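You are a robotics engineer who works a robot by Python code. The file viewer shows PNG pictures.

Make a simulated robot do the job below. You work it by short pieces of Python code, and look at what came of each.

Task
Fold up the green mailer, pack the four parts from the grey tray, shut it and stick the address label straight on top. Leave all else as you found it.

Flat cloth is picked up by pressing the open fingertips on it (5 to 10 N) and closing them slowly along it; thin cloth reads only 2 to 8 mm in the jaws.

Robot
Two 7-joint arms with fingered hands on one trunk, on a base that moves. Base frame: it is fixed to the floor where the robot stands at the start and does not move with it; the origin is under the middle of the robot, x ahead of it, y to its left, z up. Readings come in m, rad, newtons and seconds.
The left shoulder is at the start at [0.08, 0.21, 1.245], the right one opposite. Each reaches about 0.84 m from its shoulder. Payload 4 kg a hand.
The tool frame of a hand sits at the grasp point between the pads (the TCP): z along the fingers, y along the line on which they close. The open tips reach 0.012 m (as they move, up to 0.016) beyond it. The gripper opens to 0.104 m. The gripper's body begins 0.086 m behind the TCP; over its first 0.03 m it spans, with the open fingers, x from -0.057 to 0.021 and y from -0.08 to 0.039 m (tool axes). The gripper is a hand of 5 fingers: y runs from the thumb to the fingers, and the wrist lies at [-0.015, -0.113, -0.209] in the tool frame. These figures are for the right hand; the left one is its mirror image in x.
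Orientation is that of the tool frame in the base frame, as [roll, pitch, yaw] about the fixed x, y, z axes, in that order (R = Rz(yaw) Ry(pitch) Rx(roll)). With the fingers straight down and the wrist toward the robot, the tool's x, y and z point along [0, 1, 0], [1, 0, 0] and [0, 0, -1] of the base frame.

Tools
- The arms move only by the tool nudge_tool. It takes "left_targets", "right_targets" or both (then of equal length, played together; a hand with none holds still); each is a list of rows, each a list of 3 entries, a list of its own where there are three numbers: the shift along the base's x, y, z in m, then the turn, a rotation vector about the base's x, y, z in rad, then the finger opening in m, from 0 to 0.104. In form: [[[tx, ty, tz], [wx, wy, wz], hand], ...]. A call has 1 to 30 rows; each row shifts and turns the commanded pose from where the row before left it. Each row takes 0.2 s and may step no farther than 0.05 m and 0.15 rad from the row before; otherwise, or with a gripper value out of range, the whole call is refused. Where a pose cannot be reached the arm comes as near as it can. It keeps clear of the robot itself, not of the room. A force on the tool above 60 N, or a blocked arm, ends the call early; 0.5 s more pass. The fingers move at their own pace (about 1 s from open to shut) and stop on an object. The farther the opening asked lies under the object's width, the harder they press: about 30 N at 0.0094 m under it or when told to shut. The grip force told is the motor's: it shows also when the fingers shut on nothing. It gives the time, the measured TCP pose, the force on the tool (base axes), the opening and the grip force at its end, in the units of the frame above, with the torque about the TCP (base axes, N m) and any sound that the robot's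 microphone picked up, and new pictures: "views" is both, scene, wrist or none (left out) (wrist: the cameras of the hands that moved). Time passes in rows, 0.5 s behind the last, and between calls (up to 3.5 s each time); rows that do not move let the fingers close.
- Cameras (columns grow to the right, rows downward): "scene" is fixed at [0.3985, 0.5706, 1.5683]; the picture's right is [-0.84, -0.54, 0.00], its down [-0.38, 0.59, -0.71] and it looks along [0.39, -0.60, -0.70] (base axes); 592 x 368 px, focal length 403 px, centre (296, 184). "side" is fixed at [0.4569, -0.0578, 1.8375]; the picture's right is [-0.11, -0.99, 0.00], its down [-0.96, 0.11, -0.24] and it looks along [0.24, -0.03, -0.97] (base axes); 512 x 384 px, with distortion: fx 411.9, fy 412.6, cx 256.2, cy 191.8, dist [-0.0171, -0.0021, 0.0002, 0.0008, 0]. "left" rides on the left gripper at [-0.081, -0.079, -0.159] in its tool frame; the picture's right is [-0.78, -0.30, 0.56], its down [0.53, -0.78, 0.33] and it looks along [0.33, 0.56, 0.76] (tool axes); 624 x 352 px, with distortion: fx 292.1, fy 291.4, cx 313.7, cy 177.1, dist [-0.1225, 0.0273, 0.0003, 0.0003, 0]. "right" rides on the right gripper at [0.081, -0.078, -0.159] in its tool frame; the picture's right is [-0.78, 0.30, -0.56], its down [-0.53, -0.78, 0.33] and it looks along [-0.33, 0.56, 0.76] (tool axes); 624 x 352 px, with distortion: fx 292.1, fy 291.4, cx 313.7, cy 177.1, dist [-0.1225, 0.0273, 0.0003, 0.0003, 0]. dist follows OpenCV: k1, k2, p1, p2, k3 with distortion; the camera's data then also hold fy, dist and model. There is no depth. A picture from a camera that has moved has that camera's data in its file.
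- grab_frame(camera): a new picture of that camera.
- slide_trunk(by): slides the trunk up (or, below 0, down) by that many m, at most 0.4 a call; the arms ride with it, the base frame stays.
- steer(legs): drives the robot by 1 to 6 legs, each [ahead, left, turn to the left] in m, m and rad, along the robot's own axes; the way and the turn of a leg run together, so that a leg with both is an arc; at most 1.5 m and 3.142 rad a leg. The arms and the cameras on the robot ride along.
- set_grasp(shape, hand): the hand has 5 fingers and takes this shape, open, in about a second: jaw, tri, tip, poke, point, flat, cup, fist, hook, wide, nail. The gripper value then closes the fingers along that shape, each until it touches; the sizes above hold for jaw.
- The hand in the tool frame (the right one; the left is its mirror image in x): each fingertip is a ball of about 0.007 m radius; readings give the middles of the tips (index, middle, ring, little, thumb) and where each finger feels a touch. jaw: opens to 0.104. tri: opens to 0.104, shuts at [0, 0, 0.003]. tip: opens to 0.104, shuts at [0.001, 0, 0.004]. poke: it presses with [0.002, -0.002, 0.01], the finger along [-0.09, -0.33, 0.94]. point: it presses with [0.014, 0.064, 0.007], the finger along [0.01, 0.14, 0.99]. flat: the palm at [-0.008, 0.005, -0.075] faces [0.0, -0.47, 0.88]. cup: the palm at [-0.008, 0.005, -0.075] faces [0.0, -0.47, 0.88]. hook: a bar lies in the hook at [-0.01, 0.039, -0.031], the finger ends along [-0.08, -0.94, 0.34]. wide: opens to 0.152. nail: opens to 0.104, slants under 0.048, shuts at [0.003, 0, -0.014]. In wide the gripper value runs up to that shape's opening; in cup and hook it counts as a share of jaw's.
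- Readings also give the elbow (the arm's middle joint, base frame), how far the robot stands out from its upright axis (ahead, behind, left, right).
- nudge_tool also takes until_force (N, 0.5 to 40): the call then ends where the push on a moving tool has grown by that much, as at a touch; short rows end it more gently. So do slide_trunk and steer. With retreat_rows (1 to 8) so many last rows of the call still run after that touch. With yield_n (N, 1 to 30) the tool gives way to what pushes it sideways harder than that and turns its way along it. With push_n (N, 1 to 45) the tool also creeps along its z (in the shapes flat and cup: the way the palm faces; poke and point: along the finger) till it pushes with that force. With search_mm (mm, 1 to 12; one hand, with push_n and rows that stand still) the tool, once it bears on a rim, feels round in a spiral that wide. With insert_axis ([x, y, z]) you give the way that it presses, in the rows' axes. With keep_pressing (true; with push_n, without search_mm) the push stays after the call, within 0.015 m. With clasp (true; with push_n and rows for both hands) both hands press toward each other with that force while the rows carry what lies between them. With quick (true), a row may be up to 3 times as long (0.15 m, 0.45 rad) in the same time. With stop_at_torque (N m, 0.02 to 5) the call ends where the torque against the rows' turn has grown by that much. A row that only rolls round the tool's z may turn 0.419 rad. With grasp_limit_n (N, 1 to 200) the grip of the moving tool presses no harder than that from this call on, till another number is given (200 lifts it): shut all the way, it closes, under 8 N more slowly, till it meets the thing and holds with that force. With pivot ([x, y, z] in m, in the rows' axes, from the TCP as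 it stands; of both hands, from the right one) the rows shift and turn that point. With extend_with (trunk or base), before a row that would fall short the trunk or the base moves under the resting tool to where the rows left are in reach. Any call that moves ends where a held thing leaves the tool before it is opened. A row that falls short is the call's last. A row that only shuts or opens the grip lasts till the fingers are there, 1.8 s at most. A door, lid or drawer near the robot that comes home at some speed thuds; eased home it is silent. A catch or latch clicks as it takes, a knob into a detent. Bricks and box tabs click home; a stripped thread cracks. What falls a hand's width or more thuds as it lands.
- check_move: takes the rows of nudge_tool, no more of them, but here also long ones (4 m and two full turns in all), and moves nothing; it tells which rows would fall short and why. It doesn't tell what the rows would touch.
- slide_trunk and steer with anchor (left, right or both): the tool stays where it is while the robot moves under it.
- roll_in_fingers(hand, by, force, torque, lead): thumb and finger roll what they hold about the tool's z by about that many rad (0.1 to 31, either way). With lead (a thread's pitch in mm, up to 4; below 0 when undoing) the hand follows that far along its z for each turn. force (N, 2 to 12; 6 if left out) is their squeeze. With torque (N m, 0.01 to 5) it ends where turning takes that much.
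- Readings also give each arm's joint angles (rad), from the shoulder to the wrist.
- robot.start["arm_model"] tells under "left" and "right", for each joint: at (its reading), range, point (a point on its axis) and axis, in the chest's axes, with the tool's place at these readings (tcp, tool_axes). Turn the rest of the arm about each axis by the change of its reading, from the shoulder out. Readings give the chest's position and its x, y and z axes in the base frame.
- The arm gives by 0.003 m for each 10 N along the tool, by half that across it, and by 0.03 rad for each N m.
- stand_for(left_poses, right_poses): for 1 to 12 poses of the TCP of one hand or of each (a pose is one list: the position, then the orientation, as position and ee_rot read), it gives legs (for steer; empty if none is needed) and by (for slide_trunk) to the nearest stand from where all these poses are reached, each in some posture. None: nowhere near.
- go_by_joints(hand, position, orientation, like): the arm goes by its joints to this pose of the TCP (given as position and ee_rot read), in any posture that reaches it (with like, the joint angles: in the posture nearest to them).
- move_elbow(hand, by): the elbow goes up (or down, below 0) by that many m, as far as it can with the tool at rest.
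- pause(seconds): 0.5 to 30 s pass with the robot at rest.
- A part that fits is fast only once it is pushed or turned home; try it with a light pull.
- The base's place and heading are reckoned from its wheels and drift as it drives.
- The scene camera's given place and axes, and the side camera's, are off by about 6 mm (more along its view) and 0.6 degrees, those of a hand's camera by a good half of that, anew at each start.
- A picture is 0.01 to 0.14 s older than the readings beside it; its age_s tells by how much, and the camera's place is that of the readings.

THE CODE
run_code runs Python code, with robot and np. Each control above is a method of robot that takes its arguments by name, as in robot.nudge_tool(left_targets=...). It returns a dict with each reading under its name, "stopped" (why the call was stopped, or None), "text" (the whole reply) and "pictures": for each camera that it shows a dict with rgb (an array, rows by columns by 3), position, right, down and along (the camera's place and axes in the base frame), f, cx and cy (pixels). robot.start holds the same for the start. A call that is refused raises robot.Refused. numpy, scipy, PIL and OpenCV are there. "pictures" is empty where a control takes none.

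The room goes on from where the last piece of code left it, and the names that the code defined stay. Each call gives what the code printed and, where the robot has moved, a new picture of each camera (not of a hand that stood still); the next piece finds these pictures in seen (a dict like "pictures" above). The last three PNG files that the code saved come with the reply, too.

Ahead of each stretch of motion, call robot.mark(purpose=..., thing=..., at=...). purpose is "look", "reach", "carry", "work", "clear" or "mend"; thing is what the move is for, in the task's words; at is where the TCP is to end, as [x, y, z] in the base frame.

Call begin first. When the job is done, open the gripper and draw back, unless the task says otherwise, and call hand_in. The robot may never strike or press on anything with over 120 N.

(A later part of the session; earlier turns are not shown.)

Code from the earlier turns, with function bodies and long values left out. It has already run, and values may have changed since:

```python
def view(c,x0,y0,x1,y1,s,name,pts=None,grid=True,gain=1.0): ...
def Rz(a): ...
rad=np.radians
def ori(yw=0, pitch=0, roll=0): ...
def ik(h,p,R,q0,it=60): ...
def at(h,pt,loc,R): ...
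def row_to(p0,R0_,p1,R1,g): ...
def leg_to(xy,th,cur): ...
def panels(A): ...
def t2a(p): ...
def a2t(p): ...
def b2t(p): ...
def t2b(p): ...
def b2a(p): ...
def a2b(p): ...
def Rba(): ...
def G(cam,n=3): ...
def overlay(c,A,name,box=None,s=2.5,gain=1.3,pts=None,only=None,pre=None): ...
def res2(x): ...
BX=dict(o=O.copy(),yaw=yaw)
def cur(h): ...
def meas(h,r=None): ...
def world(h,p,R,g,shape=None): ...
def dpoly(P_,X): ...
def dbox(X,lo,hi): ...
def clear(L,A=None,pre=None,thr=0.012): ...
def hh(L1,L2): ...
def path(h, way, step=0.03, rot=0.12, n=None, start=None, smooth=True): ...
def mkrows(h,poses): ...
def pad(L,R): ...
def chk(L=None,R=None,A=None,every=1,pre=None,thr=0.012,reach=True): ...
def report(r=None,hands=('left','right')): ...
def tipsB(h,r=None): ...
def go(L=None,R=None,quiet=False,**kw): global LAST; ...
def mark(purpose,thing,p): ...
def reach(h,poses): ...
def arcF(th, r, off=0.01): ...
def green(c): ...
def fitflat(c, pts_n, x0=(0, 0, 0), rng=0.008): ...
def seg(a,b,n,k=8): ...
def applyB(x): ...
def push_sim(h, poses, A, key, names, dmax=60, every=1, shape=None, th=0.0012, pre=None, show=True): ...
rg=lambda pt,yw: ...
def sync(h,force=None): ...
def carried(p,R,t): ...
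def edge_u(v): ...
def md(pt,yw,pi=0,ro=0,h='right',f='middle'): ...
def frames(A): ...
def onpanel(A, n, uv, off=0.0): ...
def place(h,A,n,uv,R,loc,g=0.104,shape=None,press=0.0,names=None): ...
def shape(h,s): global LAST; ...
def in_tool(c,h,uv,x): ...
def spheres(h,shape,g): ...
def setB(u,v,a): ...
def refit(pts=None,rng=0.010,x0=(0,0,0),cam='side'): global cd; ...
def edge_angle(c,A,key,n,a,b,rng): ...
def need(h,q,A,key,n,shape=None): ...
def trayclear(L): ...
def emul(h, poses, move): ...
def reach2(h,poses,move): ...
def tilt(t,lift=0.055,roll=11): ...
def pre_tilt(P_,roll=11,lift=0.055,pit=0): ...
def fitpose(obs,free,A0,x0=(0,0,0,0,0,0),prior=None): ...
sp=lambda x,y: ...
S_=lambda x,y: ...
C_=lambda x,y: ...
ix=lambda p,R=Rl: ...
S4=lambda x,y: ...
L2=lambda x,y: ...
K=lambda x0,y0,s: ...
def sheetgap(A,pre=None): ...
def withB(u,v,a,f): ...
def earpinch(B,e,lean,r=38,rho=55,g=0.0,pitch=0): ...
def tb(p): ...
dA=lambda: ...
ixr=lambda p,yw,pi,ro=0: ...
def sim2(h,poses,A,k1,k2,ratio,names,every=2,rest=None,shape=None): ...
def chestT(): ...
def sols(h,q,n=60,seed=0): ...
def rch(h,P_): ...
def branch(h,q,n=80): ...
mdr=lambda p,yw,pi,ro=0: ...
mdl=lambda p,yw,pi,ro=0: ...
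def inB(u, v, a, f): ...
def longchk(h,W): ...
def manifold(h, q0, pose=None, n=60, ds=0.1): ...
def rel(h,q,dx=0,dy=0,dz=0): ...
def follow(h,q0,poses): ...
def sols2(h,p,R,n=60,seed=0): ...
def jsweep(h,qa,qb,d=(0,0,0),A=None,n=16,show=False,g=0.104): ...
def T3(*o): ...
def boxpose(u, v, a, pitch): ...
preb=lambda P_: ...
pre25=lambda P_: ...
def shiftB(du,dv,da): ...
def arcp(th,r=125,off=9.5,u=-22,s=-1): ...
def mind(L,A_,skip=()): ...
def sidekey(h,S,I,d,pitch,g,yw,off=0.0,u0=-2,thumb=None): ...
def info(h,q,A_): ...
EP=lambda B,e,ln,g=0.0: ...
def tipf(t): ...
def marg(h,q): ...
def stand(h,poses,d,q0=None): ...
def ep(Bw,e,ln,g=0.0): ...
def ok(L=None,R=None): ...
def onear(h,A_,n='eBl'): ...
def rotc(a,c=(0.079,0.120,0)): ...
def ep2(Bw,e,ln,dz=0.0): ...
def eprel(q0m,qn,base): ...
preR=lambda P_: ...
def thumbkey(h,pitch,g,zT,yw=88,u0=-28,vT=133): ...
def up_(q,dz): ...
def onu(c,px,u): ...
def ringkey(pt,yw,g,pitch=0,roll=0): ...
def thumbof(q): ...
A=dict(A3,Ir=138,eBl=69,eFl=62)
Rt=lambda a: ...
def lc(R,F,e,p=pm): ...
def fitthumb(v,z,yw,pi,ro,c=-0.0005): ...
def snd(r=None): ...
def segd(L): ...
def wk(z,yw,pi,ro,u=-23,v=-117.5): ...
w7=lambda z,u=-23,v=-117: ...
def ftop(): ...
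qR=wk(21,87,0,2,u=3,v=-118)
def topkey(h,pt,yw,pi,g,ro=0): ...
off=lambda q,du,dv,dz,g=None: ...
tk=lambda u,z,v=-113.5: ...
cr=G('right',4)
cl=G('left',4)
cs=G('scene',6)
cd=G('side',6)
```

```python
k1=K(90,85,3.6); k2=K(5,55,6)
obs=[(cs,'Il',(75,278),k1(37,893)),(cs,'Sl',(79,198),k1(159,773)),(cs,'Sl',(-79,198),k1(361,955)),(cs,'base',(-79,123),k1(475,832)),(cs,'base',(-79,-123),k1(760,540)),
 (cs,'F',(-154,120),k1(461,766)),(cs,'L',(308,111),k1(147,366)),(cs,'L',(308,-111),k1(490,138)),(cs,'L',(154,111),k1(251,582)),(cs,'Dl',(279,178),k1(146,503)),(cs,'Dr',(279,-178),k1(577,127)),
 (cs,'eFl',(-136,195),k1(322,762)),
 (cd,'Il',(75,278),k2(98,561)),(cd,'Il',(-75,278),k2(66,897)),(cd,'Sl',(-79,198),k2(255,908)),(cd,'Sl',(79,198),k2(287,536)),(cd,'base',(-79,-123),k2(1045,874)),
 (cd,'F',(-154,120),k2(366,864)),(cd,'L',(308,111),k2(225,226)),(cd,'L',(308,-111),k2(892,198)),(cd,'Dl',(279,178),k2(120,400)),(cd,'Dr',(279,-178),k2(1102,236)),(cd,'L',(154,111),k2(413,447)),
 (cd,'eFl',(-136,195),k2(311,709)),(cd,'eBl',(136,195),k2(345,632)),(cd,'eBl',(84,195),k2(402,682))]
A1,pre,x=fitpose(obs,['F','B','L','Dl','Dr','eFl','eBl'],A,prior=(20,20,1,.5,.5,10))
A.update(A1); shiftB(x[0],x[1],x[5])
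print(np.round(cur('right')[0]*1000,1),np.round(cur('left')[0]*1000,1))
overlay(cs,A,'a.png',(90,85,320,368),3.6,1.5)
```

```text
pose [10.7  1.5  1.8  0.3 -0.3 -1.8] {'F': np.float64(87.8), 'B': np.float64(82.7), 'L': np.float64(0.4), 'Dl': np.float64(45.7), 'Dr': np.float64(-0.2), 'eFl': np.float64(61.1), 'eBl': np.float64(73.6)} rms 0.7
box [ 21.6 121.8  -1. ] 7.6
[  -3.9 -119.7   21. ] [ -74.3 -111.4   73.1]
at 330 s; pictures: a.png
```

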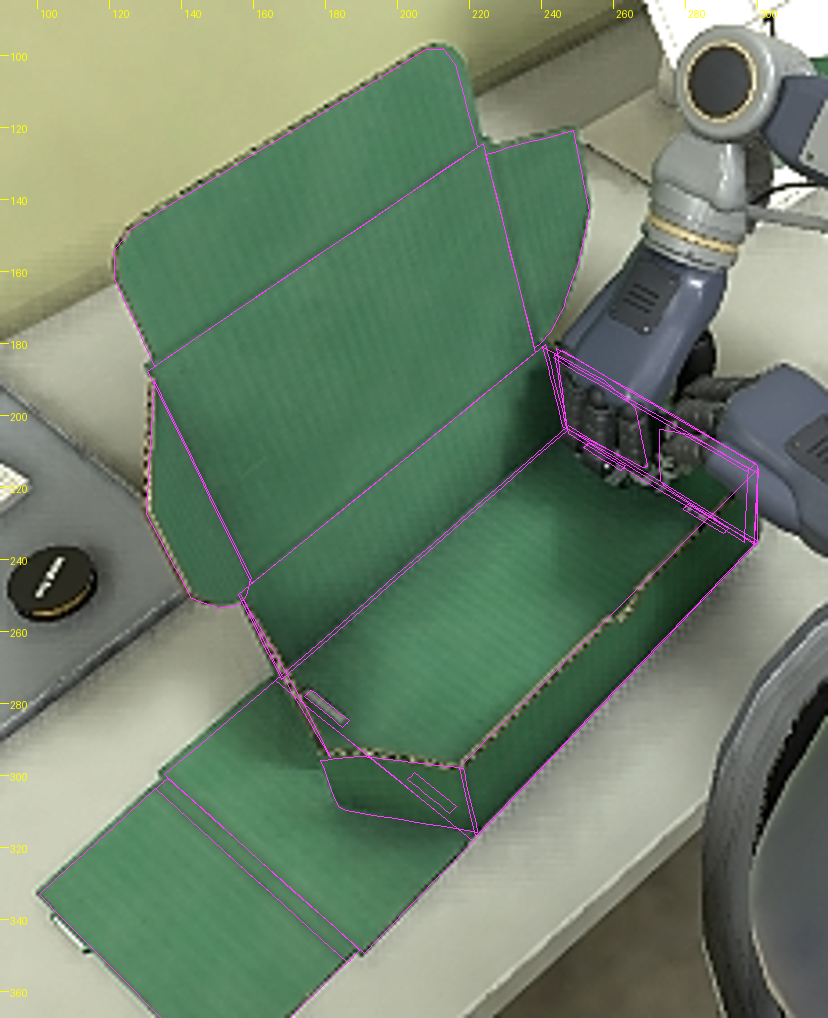

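```python
BX0=dict(BX); qR0=cur('right'); qL0=cur('left'); print(np.round(qR0[0]*1000),np.round(qL0[0]*1000))
W0={h:(b2a(cur(h)[0]),Rba()@cur(h)[1]) for h in('left','right')}
setB(10,5,3)
# old box pose seen in the new frame
o0=t2b(BX0['o']).reshape(3); a0=BX0['yaw']-BX['yaw']
def boxpre(t): # t=0 old pose, 1 new
    R=Rz(a0*(1-t)); o=o0*(1-t); return lambda P_:P_@R.T+o
def tipkey(h,k,pt,yw,pi,g,ro=0):
    R=ori(yw,pi,ro); loc=np.array([[0.006,0.007+g/2,0.004],[-0.011,0.007+g/2,0.004],[-0.027,0.008+g/2,0.0],[-0.042,0.01+g/2,-0.012],[0,-0.008-g/2,0.003]][k])
    if h=='left': loc=loc*[-1,1,1]
    return (np.array(pt)/1000-R@loc,R,g)
qpre=tipkey('left',2,(12,134,138),0,40,0.012)
pl,Rl=cur('left')
PL=[(pl+[-0.002,0,0.008],Rl,0.027),(pl+[-0.004,0,0.026],Rl,0.027)]
PL+=path('left',[(pl+[0.0,0.03,0.048],Rl,0.02),(qpre[0]+[-0.012,-0.02,0],qpre[1],0.012),qpre],n=9,start=PL[-1])
ts=[0,0]+list((1-np.cos(np.pi*np.linspace(0,1,10)[1:]))/2)
PR=[(boxpre(t)(qR0[0]),Rz(a0*(1-t))@qR0[1],0.0) for t in ts]
for t,a,b in zip(ts,PL,PR): print(round(t,2),np.round(a[0]*1000),clear(world('left',*a),A,pre=boxpre(t),thr=0.012),hh(world('left',*a),world('right',b[0],b[1],0.01)))
print(reach('left',PL),reach('right',PR))
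push=[tipkey('left',2,p,0,40,0.012) for p in((50,135,135),(88,142,127),(119,150,116))]
sw=[(np.array(p)/1000,ori(0,pi,0),g) for p,pi,g in(((20,160,112),18,0.05),((0,166,70),3,0.07),((0,155,48),0,0.07),((1,100,48),0,0.074),((2,72,48),0,0.09),((2,60,48),0,0.104))]
print(stand('left',[qpre]+push+sw,(0,0,0))[0])
```

```text
[  -4. -120.   21.] [ -74. -111.   73.]
0 [-49.  -1.  81.] {'F': 'thumb 4', 'eFr': 'thumb 6', 'Sr': 'index 9', 'Pr': 'thumb 10', 'Ir': 'index 10'} middle-palm 25
0 [-51.  -1.  99.] {'F': 'thumb 9', 'eFr': 'thumb 12'} middle-palm 29
0.03 [-50.  11. 108.] {} middle-palm 29
0.12 [-48.  22. 115.] {} index-palm 31
0.25 [-43.  34. 121.] {} index-palm 39
0.41 [-37.  46. 123.] {} index-palm 58
0.59 [-29.  58. 125.] {} index-palm 85
0.75 [-21.  70. 127.] {} index-palm 115
0.88 [-14.  82. 128.] {} index-middle 140
0.97 [ -6.  95. 129.] {} thumb-middle 159
1.0 [  1. 107. 129.] {} thumb-middle 173
['every row is in reach'] ['every row is in reach']
[(np.float64(0.57), 3), (np.float64(0.79), 4), (np.float64(0.9), 4), (np.float64(1.01), 4), (np.float64(0.64), 4), (np.float64(0.71), 6), (np.float64(0.73), 6), (np.float64(0.7), 3), (np.float64(0.69), 6), (np.float64(0.69), 3)]
at 330 s; pictures: scene, side
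```

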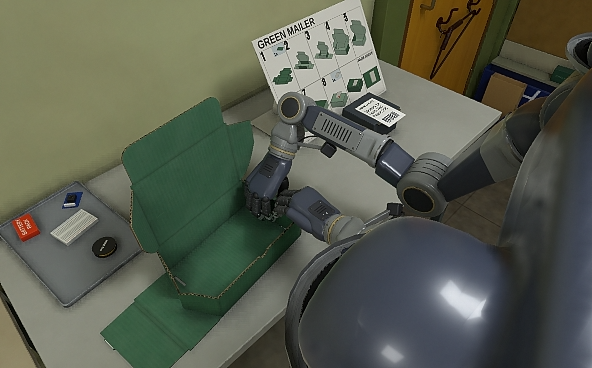

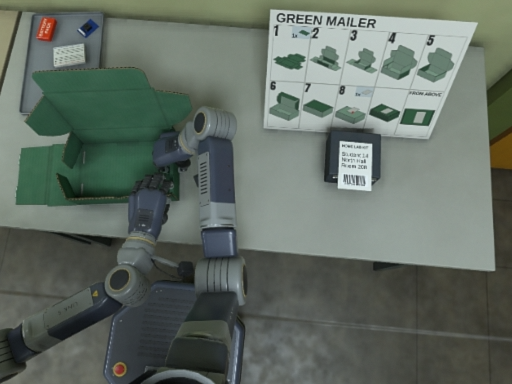

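```python
mark('carry','green mailer: slide it clear of the tray to fold its left side',PR[-1][0])
r=go(L=PL,R=PR,grasp_limit_n=200); print(snd()); sync('left')
cs=G('scene',4); cd=G('side',4); cl=G('left',3)
overlay(cs,A,'a.png',(130,50,380,340),3.6,1.5); overlay(cd,A,'b.png',(40,60,280,230),5,1.5); overlay(cl,A,'c.png',None,2,1.5)
```

```text
t 333.2 stopped None {'right_touch': [[0.0047, 0.0067, 0.0043], [-0.0097, 0.0056, 0.0034], [-0.027, 0.0027, -0.0002], [-0.0426, 0.0013, -0.0125], [0.0008, -0.0034, 0.003]]}
  left p [  0.9 105.7 125.2] err [-0.4 -1.3 -3.8] 1.4deg F [-1.1 -0.2  0.4] gap 0.0116 grip 0.0 elbow z 0.15
  right p [  -3.9 -119.6   20.3] err [-0.1  0.1 -0.7] 0.4deg F [ 0.9  0.5 -0.3] gap 0.0055 grip 30.2 elbow z 0.17
[]
at 333 s; pictures: scene, right, left, side, a.png, b.png, c.png
```

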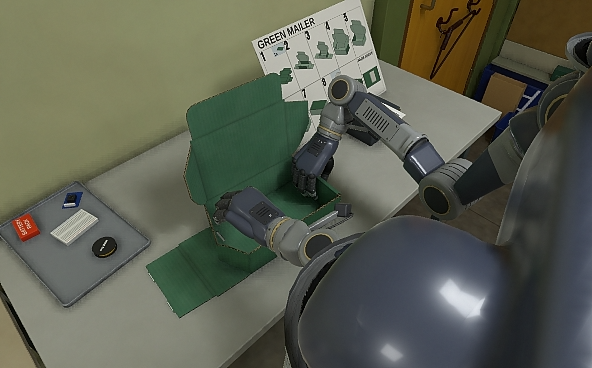

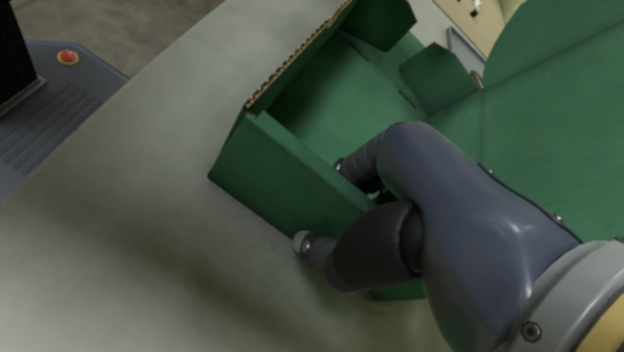

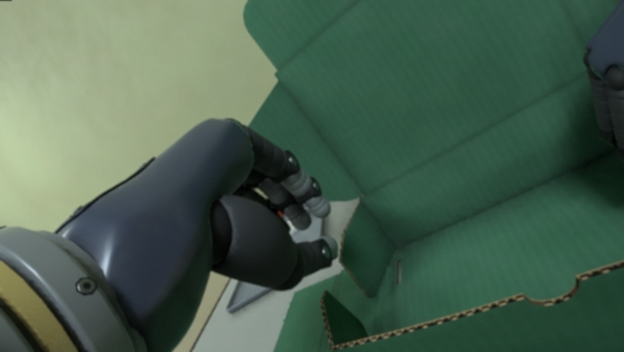

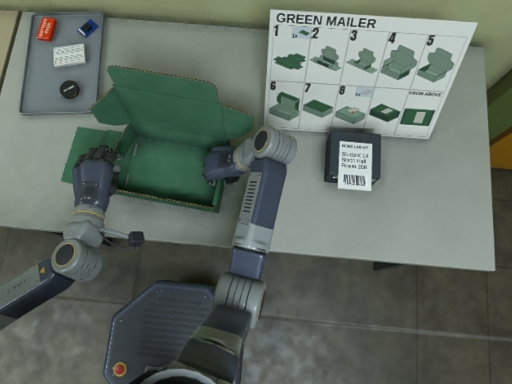

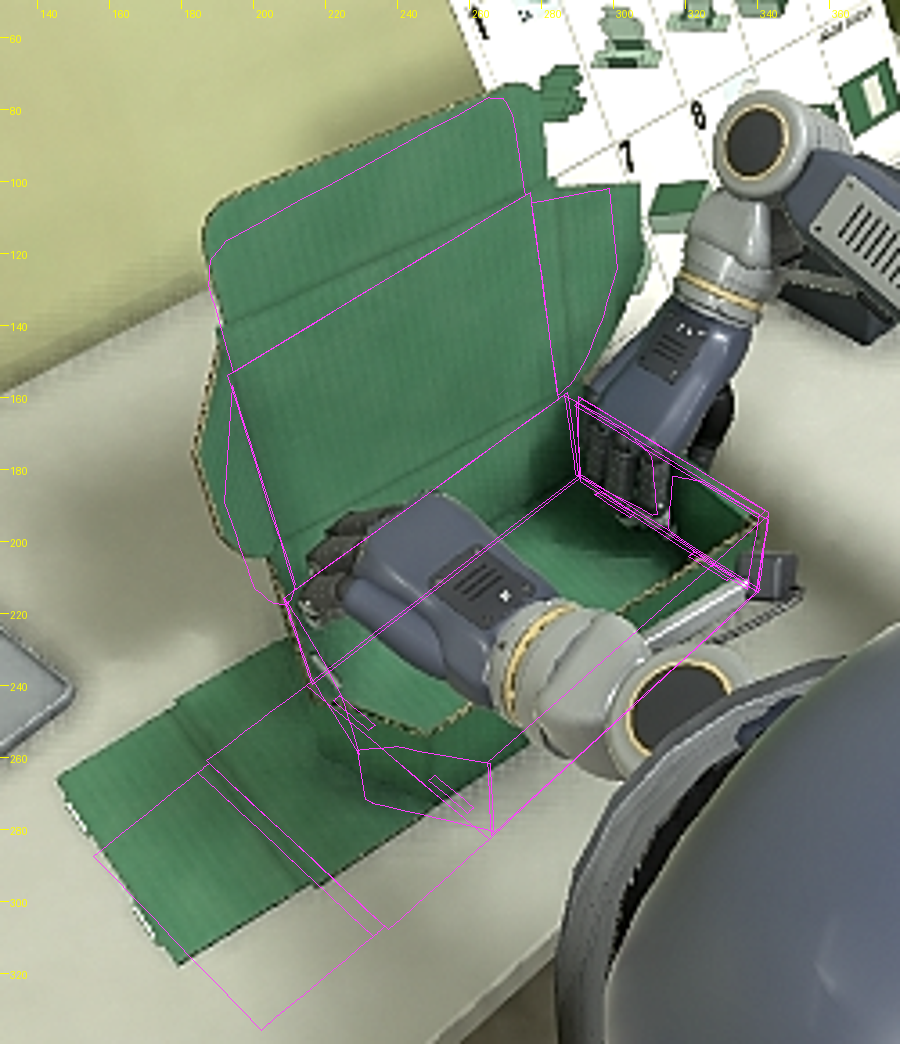

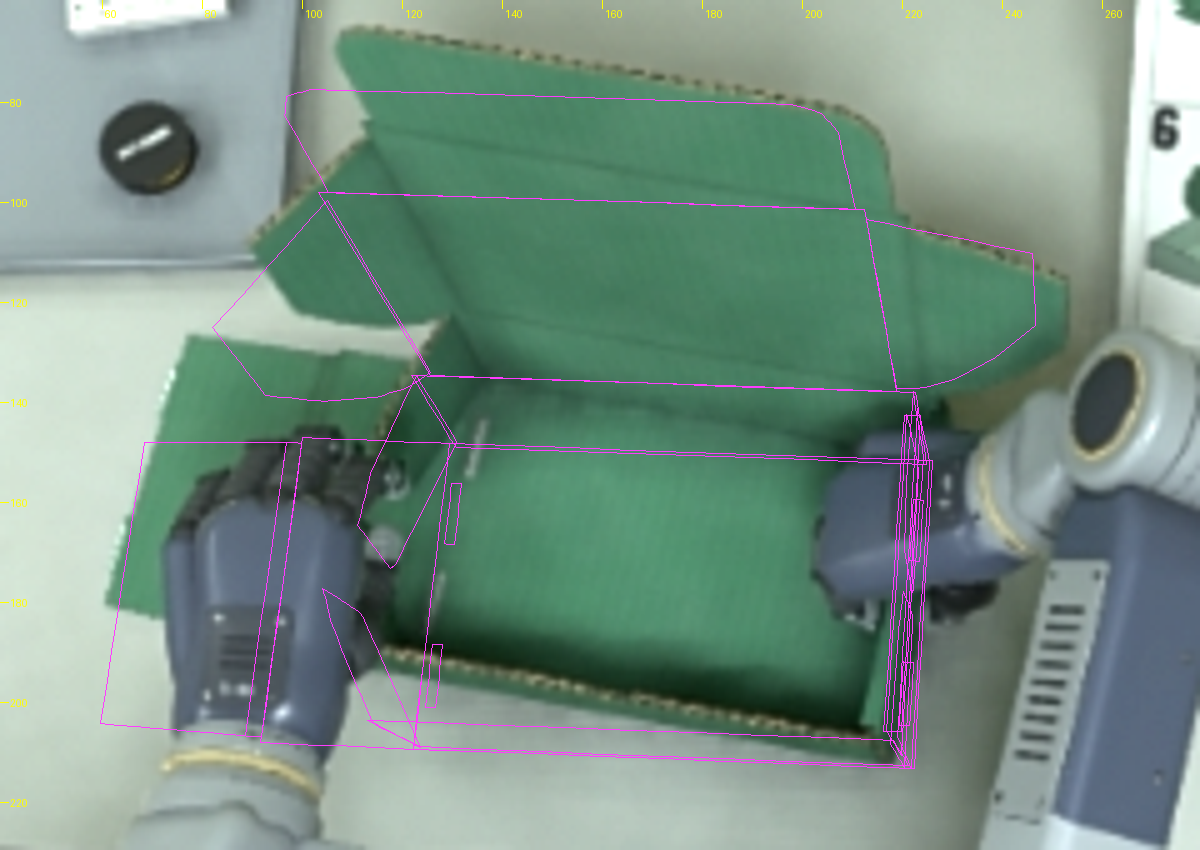

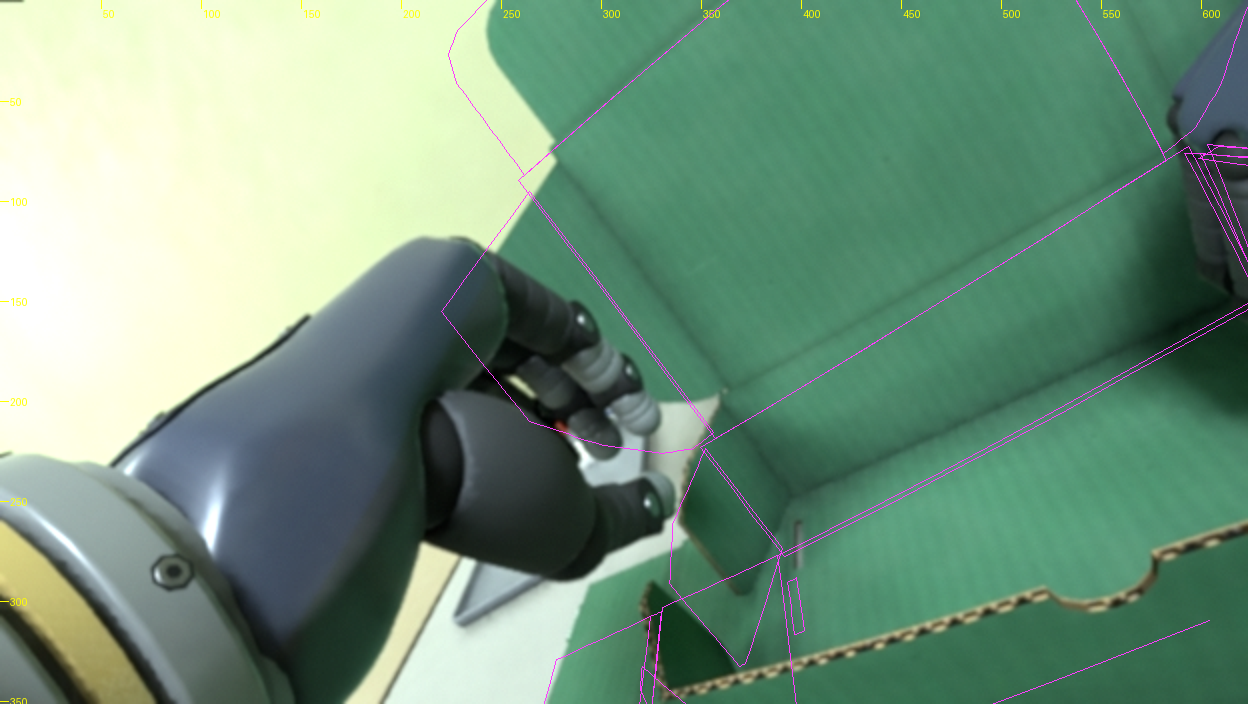

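```python
k1=K(130,50,3.6); k2=K(40,60,5); k3=K(0,0,2)
obs=[(cs,'Il',(75,278),k1(57,780)),(cs,'Il',(-75,278),k1(178,965)),(cs,'Sl',(79,198),k1(174,706)),(cs,'Sl',(-79,198),k1(318,888)),(cs,'L',(308,111),k1(218,323)),(cs,'Dl',(279,178),k1(194,452)),(cs,'Dr',(279,-178),k1(637,185)),(cs,'F',(-154,-120),k1(765,518)),
 (cd,'Il',(75,278),k2(188,337)),(cd,'Il',(-75,278),k2(106,604)),(cd,'Sl',(79,198),k2(340,351)),(cd,'L',(308,111),k2(365,121)),(cd,'L',(308,-111),k2(908,216)),(cd,'Dl',(279,178),k2(251,247)),(cd,'Dr',(279,-178),k2(1066,279)),(cd,'base',(-79,-123),k2(893,762)),
 (cl,'L',(308,111),k3(551,150)),(cl,'L',(154,111),k3(727,393)),(cl,'F',(-154,120),k3(668,697)),(cl,'eBl',(84,195),k3(742,595)),(cl,'eFl',(-136,195),k3(652,583))]
A1,pre,x=fitpose(obs,['F','B','L','Dl','eFl','eBl'],A,x0=(15,0,0,0,0,-8),prior=(20,20,1,.5,.5,10))
A.update(A1); shiftB(x[0],x[1],x[5])
print(np.round(cur('right')[0]*1000,1),np.round(cur('left')[0]*1000,1)); ftop()
overlay(cl,A,'c.png',None,2,1.5)
```

```text
pose [20.1 -1.   0.3  0.2 -0.5 -7.9] {'F': np.float64(86.5), 'B': np.float64(83.2), 'L': np.float64(1.1), 'Dl': np.float64(45.6), 'eFl': np.float64(62.6), 'eBl': np.float64(72.7)} rms 1.13
box [30.1  5.1 -1. ] -4.9
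[  -7.4 -120.9   21. ] [-33.6 103.  125.2]
touch [array([ -13.1, -114.6,   16.2]), array([   1.4, -114.1,   16.6]), array([  19. , -115. ,   19.6]), array([  35.1, -114.6,   31.4]), array([  -8. , -124.2,   17.3])] torque [ 0.02 -0.03  0.  ] []
at 333 s; pictures: c.png
```

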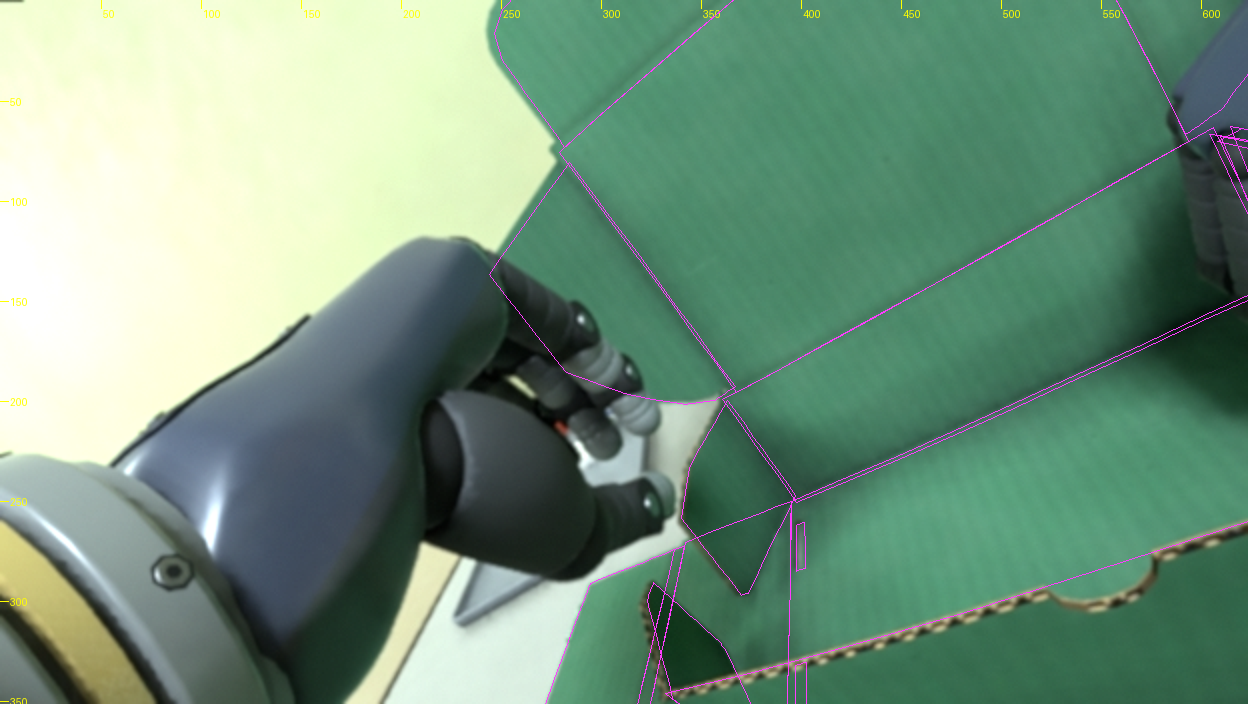

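```python
qR0=cur('right')
PL=path('left',[tipkey('left',2,(12,134,138),3,40,0.012),tipkey('left',2,(36,134,136),3,40,0.012)],n=5)
PR=[(qR0[0]*[1,1,0]+[0,0,z/1000],qR0[1],0.0) for z in (16,11,6,2,1)]
push=path('left',[tipkey('left',2,p,2,40,0.012) for p in((58,136,134),(90,143,127),(122,150,116))],n=9,start=PL[-1])
ok(L=PL+push,R=PR)
mark('work','green mailer: push the left dust flap back',push[-1][0])
r=go(L=PL,R=PR); ftop()
r=go(L=push,until_force=7); print(snd())
cs=G('scene',3); cd=G('side',3)
overlay(cs,A,'a.png',(130,50,380,340),3.6,1.5,only=['base','B','Sl','Il']); overlay(cd,A,'b.png',(40,30,280,230),5,1.5,only=['base','B','Sl','Il'])
```

```text
t 335.3 stopped None {'right_touch': [[0.0031, 0.007, 0.0043], [-0.0093, 0.0047, 0.0015], [-0.0263, 0.003, -0.0015], [-0.0418, 0.001, -0.0125], [0.0017, -0.0033, 0.001]]}
  left p [ 26.4 108.2 127.1] err [-0.3  1.7  0.1] 0.3deg F [ 0.3 -0.2  0.4] gap 0.0115 grip 0.0 elbow z 0.14
  right p [  -5.6 -121.1   15.4] err [ 1.8 -0.3 14.4] 0.9deg F [-4.1 -2.8 30.4] gap 0.0066 grip 30.1 elbow z 0.17
touch [array([  -9.6, -114.5,   11.2]), array([   3. , -115.3,   13.7]), array([  20.2, -115. ,   16.3]), array([  36. , -115.2,   27. ]), array([  -6.9, -124.6,   14.4])] torque [ 0.1  -0.    0.17] []
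t 339.4 stopped None {'left_touch': [[-0.0085, 0.0139, 0.0122], None, None, None, None], 'right_touch': [[0.0029, 0.0081, 0.0045], [-0.0087, 0.0059, 0.0022], [-0.025, 0.0023, -0.002], None, [0.0025, -0.0014, 0.0004]]}
  left p [112.6 128.7 108.3] err [0.3 6.  1.3] 0.4deg F [-2.7  1.7  0. ] gap 0.0099 grip 0.1 elbow z 0.17
  right p [  -5.8 -118.6   14.1] err [ 1.6  2.3 13.1] 1.1deg F [-1.2  1.7 26.4] gap 0.0068 grip 29.9 elbow z 0.17
[]
at 340 s; pictures: scene, right, left, side, a.png, b.png
```

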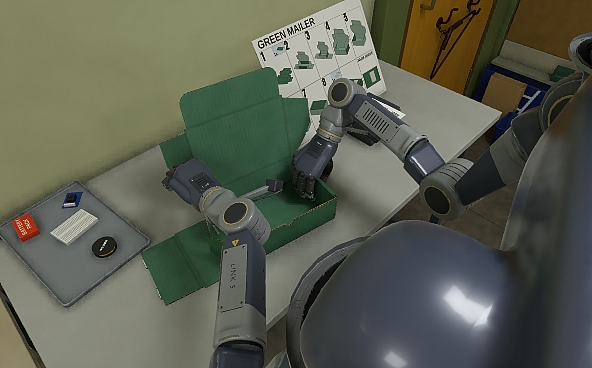

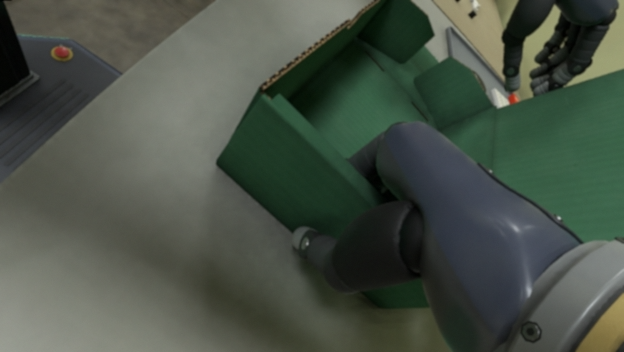

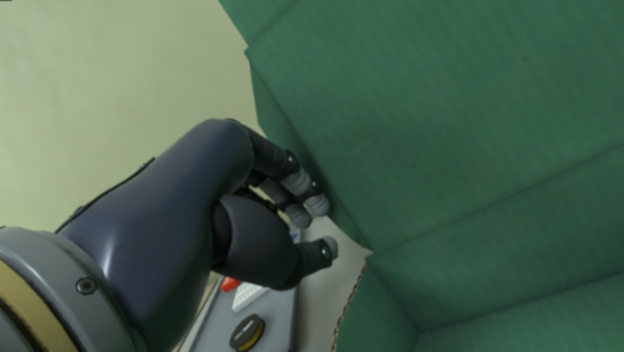

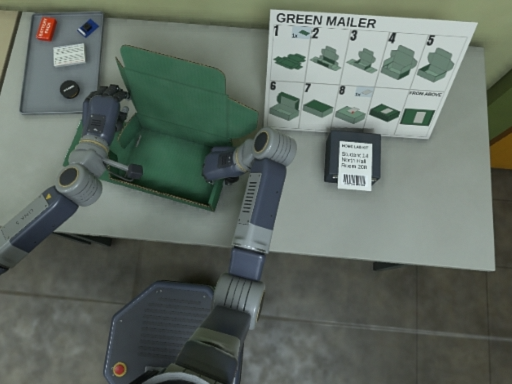

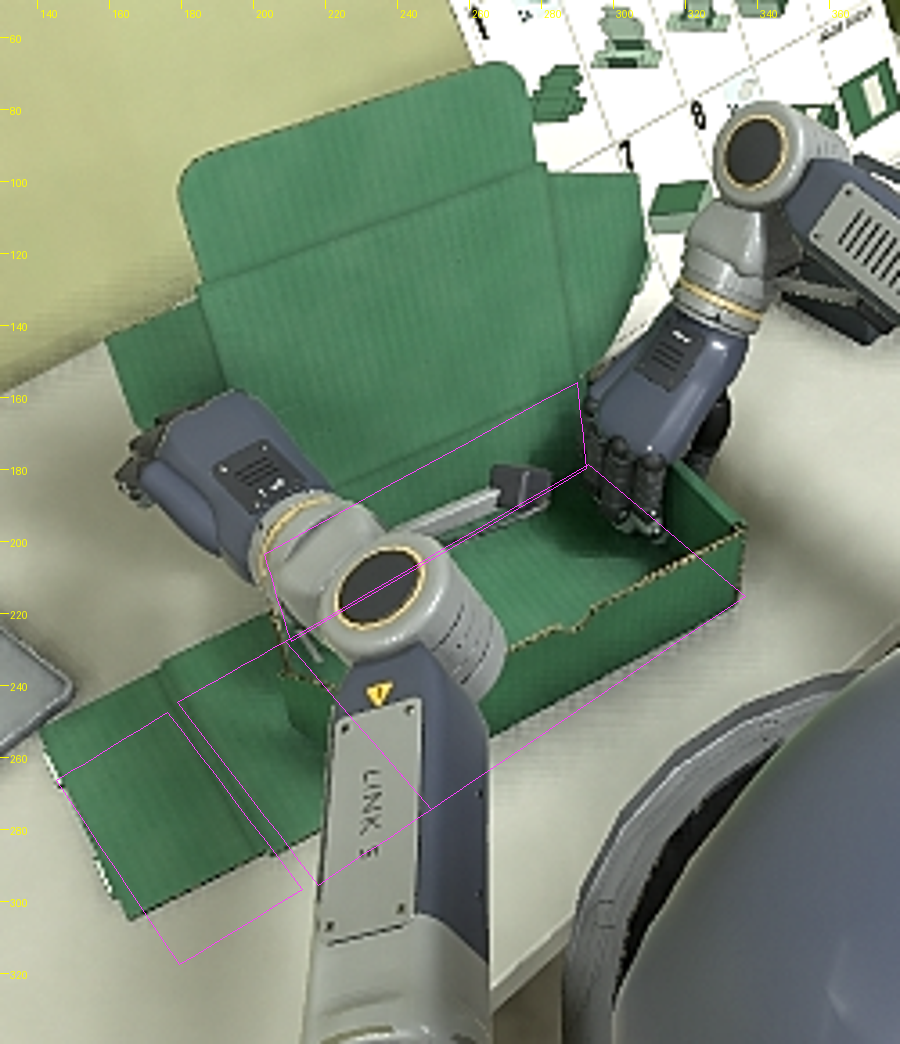

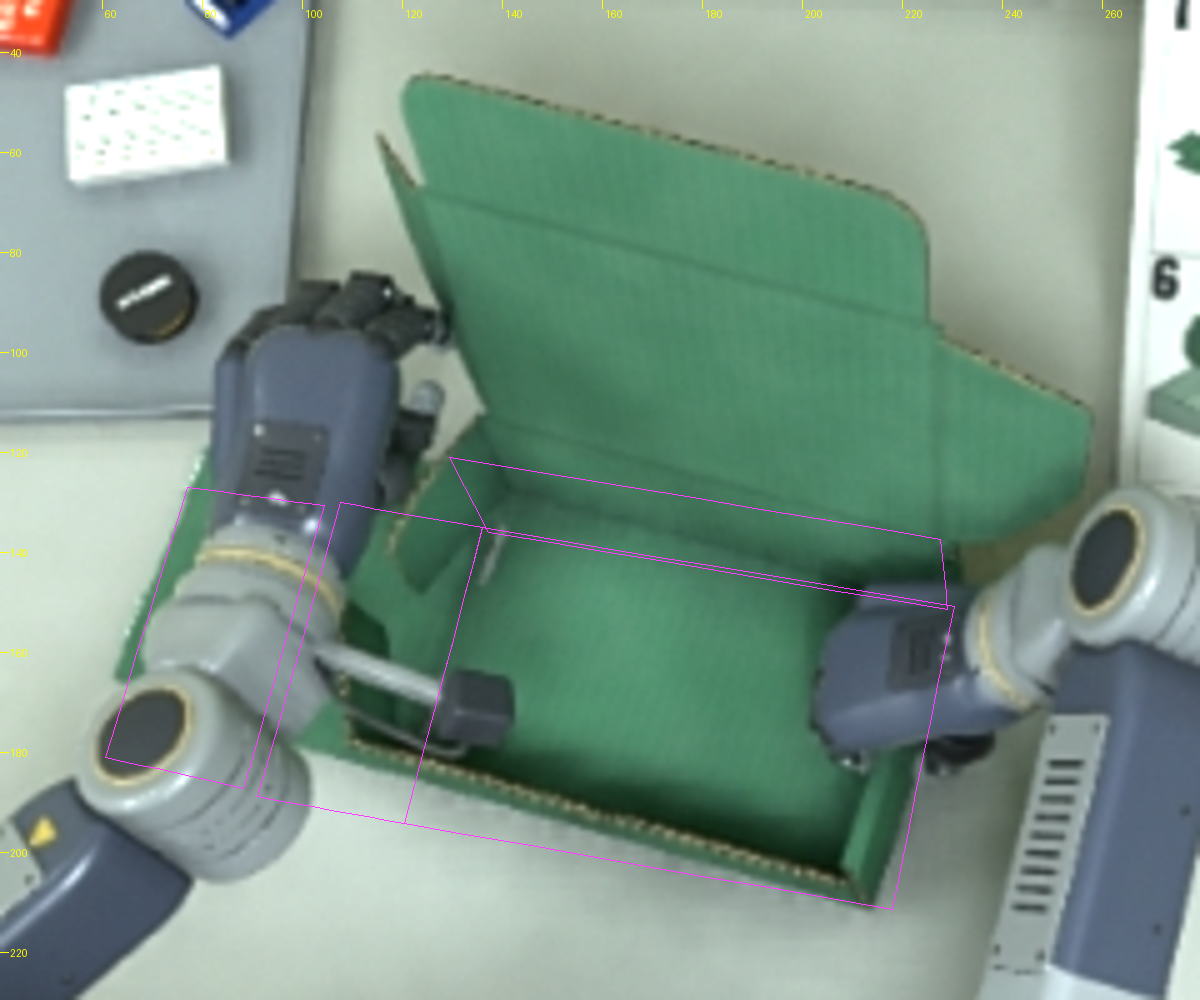

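```python
sync('left')
pr,Rr=cur('right'); pm,_=meas('right'); pl,Rl=cur('left')
piv=np.array([-0.006,-0.120,0])
PR=[(np.array([pr[0],pr[1],z/1000]),Rz(rad(a))@Rr,0.0) for z,a in((6,0),(11,0),(14,1),(14,2.5),(14,4),(14,5.5),(14,7),(14,7))]
rb=lambda a,q:(piv+Rz(rad(a))@(q[0]-piv),Rz(rad(a))@q[1],q[2])
qe=rb(5,(np.array([5,160,112])/1000,ori(0,16,0),0.05))
PL=path('left',[(pl+[-0.04,0.012,0.008],Rl,0.014),qe],n=8)
ok(L=PL,R=PR)
mark('reach','green mailer: left ears',qe[0])
r=go(L=PL,R=PR); ftop()
cs=G('scene',4); cd=G('side',4); cl=G('left',3)
overlay(cs,A,'a.png',(130,50,380,340),3.6,1.5,only=['base']); overlay(cd,A,'b.png',(40,40,280,230),5,1.5,only=['base']); view(cl,0,0,624,352,2,'c.png',gain=1.5)
```

```text
t 342.8 stopped None {'right_touch': [[0.0025, 0.0094, 0.0037], [-0.0083, 0.0056, 0.0019], None, None, [0.0025, -0.0018, 0.0011]]}
  left p [-18.9 156.8 110.6] err [ 0.5 -3.1 -1.4] 0.3deg F [ 0.6 -0.  -0.5] gap 0.0466 grip 0.0 elbow z 0.15
  right p [  -6.2 -120.8   16. ] err [1.2 0.1 2. ] 0.5deg F [1.5 1.2 5.7] gap 0.006 grip 29.7 elbow z 0.18
touch [array([ -11. , -112.3,   12.4]), array([   0.5, -113.4,   13.8]), None, None, array([  -8.3, -123.1,   14.9])] torque [ 0.11 -0.01 -0.03] []
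at 343 s; pictures: scene, right, left, side, a.png, b.png, c.png
```

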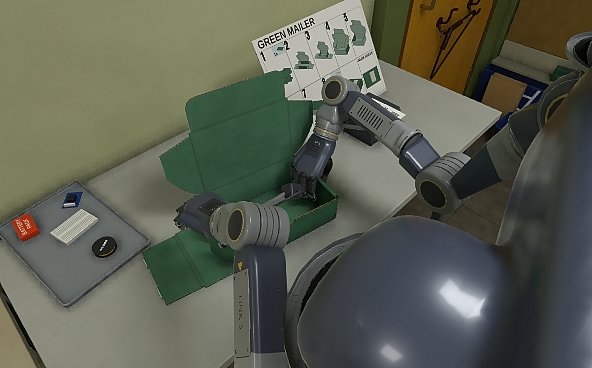

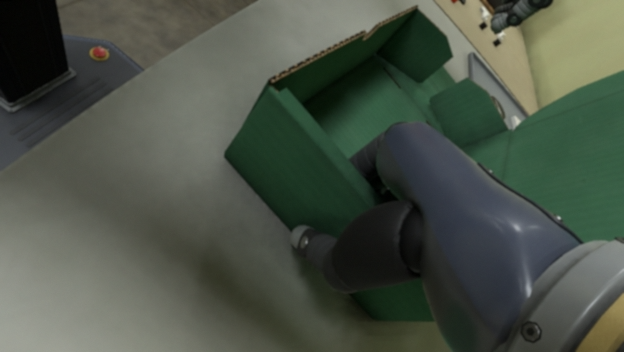

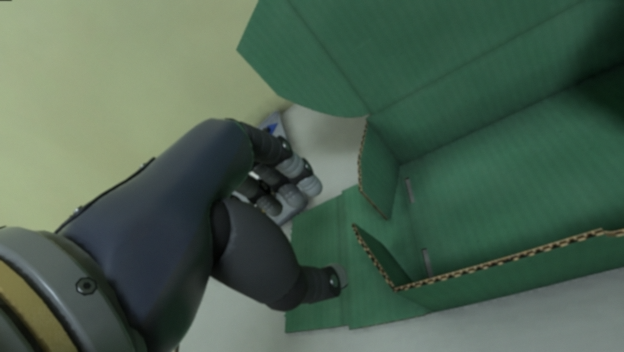

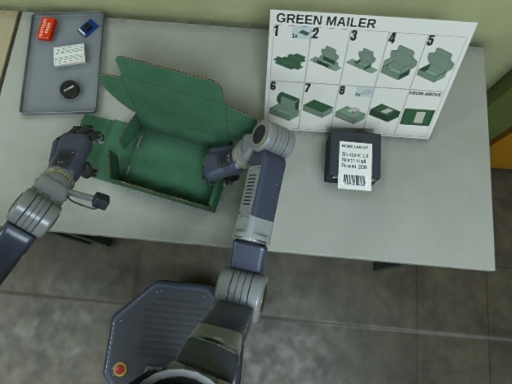

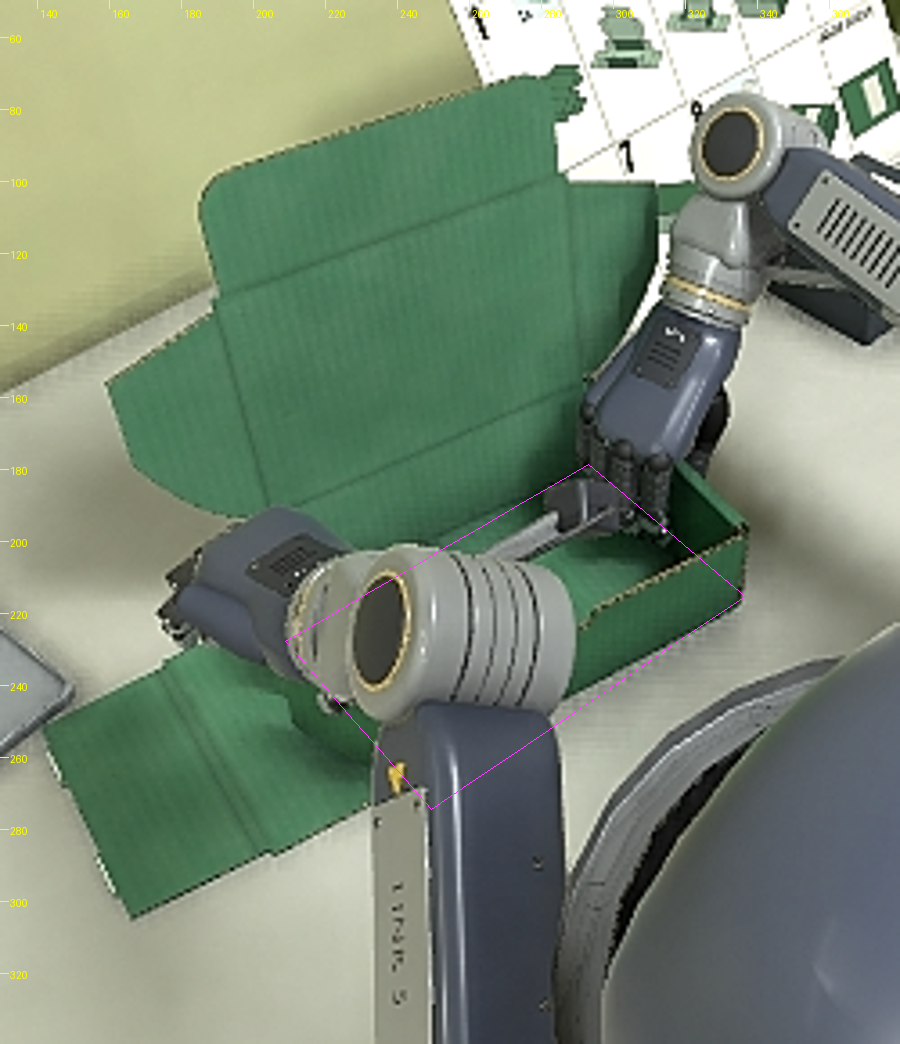

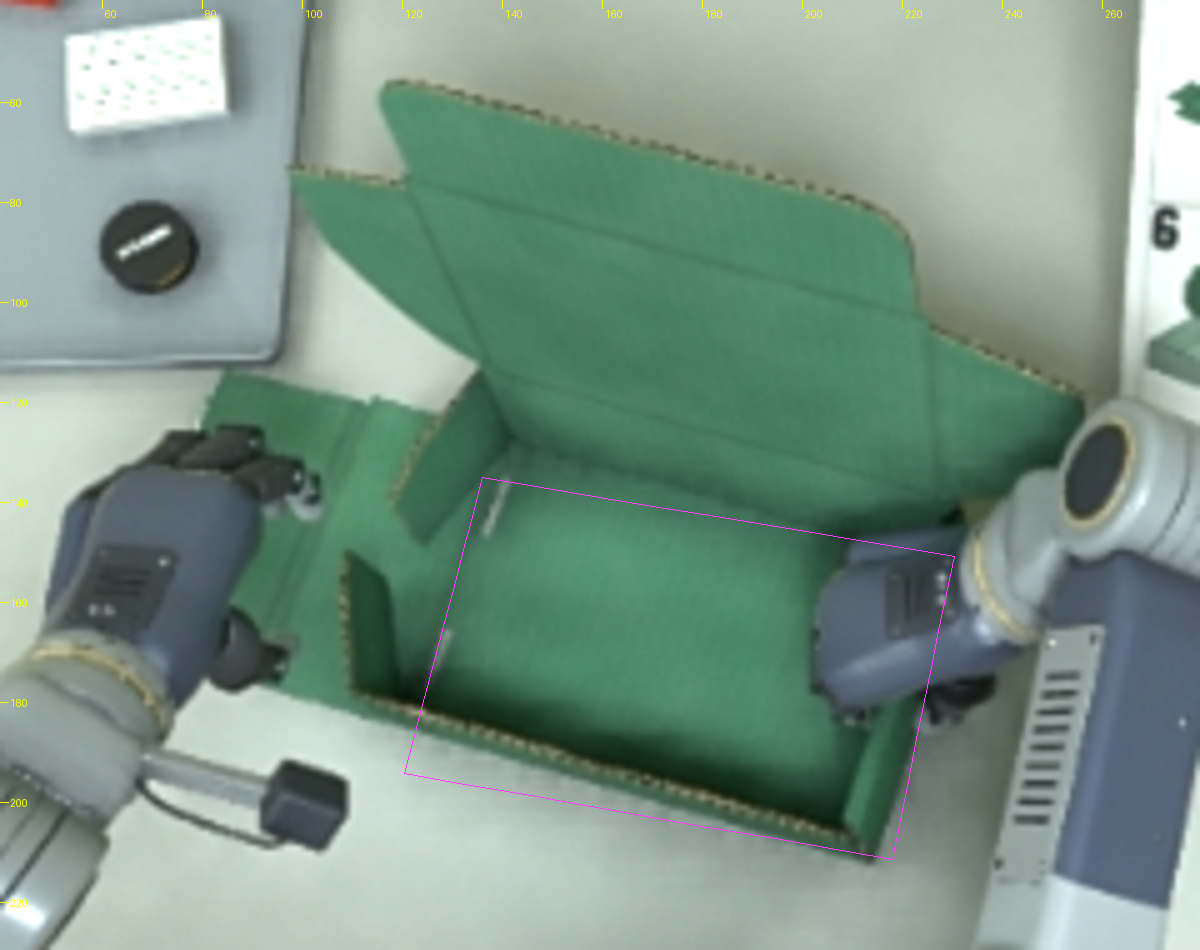

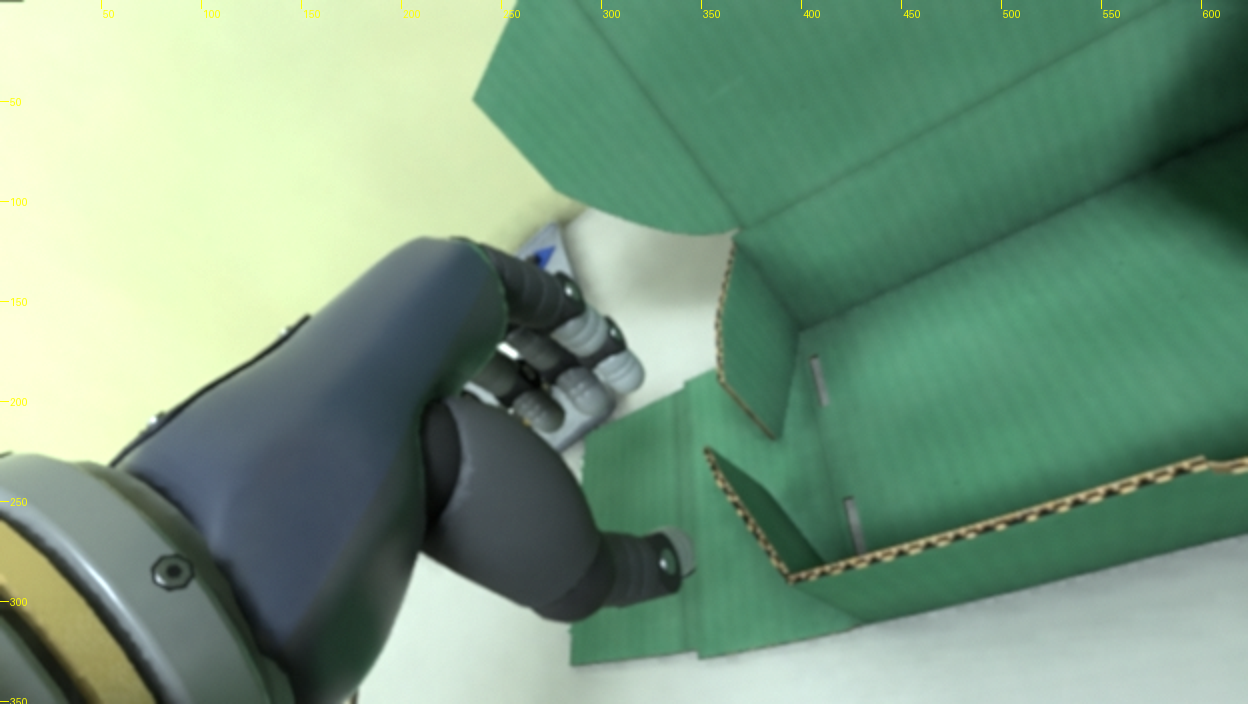

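```python
k1=K(130,50,3.6); k2=K(40,40,5); k3=K(0,0,2)
obs=[(cs,'Il',(75,278),k1(44,733)),(cs,'Il',(-75,278),k1(133,918)),(cs,'Sl',(79,198),k1(163,661)),(cs,'Sl',(-79,198),k1(274,857)),(cs,'L',(308,111),k1(214,298)),(cs,'Dl',(279,178),k1(106,384)),(cs,'F',(-154,-120),k1(746,526)),(cs,'L',(154,111),k1(268,510)),
 (cd,'Il',(75,278),k2(223,371)),(cd,'Sl',(79,198),k2(374,396)),(cd,'L',(308,111),k2(404,177)),(cd,'L',(308,-111),k2(920,316)),(cd,'Dl',(279,178),k2(290,168)),(cd,'Dr',(279,-178),k2(1084,399)),(cd,'base',(-79,-123),k2(877,863)),(cd,'F',(-154,120),k2(351,695)),
 (cl,'L',(154,111),k3(742,230)),(cl,'F',(-154,120),k3(791,581)),(cl,'eBl',(84,195),k3(776,438)),(cl,'eFl',(-136,195),k3(708,449)),(cl,'Il',(-75,278),k3(571,665)),(cl,'Sl',(-79,198),k3(698,659)),(cl,'Sl',(79,198),k3(685,382)),(cl,'Dl',(279,178),k3(473,99))]
A['Dl']=-10
A1,pre,x=fitpose(obs,['F','B','L','Dl','eFl','eBl'],A,x0=(10,0,0,0,0,-4),prior=(20,20,1,.5,.5,10))
A.update(A1); shiftB(x[0],x[1],x[5]); sync('left')
print(np.round(cur('right')[0]*1000,1),np.round(cur('left')[0]*1000,1)); ftop()
sw=[(np.array(p)/1000,ori(0,pi,0),g) for p,pi,g in(((-6,166,80),5,0.066),((0,160,50),0,0.07),((2,135,48),0,0.066),((3,100,48),0,0.072),((4,74,48),0,0.088),((6,61,48),0,0.104),((14,60,48),0,0.104))]
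PL=path('left',sw,step=0.018,rot=0.1)
for q in PL: print(np.round(q[0]*1000),round(q[2]*1000),clear(world('left',*q),A,thr=0.006))
print(reach('left',PL))
```

```text
pose [10.7  0.4  0.4  0.1 -0.6 -5.9] {'F': np.float64(86.7), 'B': np.float64(81.4), 'L': np.float64(3.0), 'Dl': np.float64(-5.9), 'eFl': np.float64(63.3), 'eBl': np.float64(73.3)} rms 0.96
box [40.8  4.6 -1. ] -10.8
[  -5.5 -122.5   14. ] [-45.5 152.5 110.6]
touch [array([ -10. , -114.3,   12.4]), array([   1.5, -114.3,   13.8]), None, None, array([  -6.2, -124.9,   14.9])] torque [ 0.11  0.   -0.03] []
[-32. 157. 100.] 55 {}
[-19. 162.  90.] 61 {}
[ -8. 164.  78.] 66 {}
[ -3. 162.  64.] 68 {}
[ -0. 153.  53.] 69 {'eFl': 'thumb 2', 'eBl': 'index 5'}
[  2. 139.  49.] 67 {'eFl': 'thumb -9', 'eBl': 'index -8'}
[  2. 121.  48.] 68 {'eBl': 'middle -6'}
[  3. 104.  48.] 71 {'eBl': 'ring -6'}
[ 4. 86. 48.] 80 {'eBl': 'little -7'}
[ 7. 71. 48.] 94 {'eBl': 'little 4'}
[14. 60. 48.] 104 {'B': 'middle 3', 'L': 'middle 3'}
['every row is in reach']
at 343 s; pictures: scene, side
```

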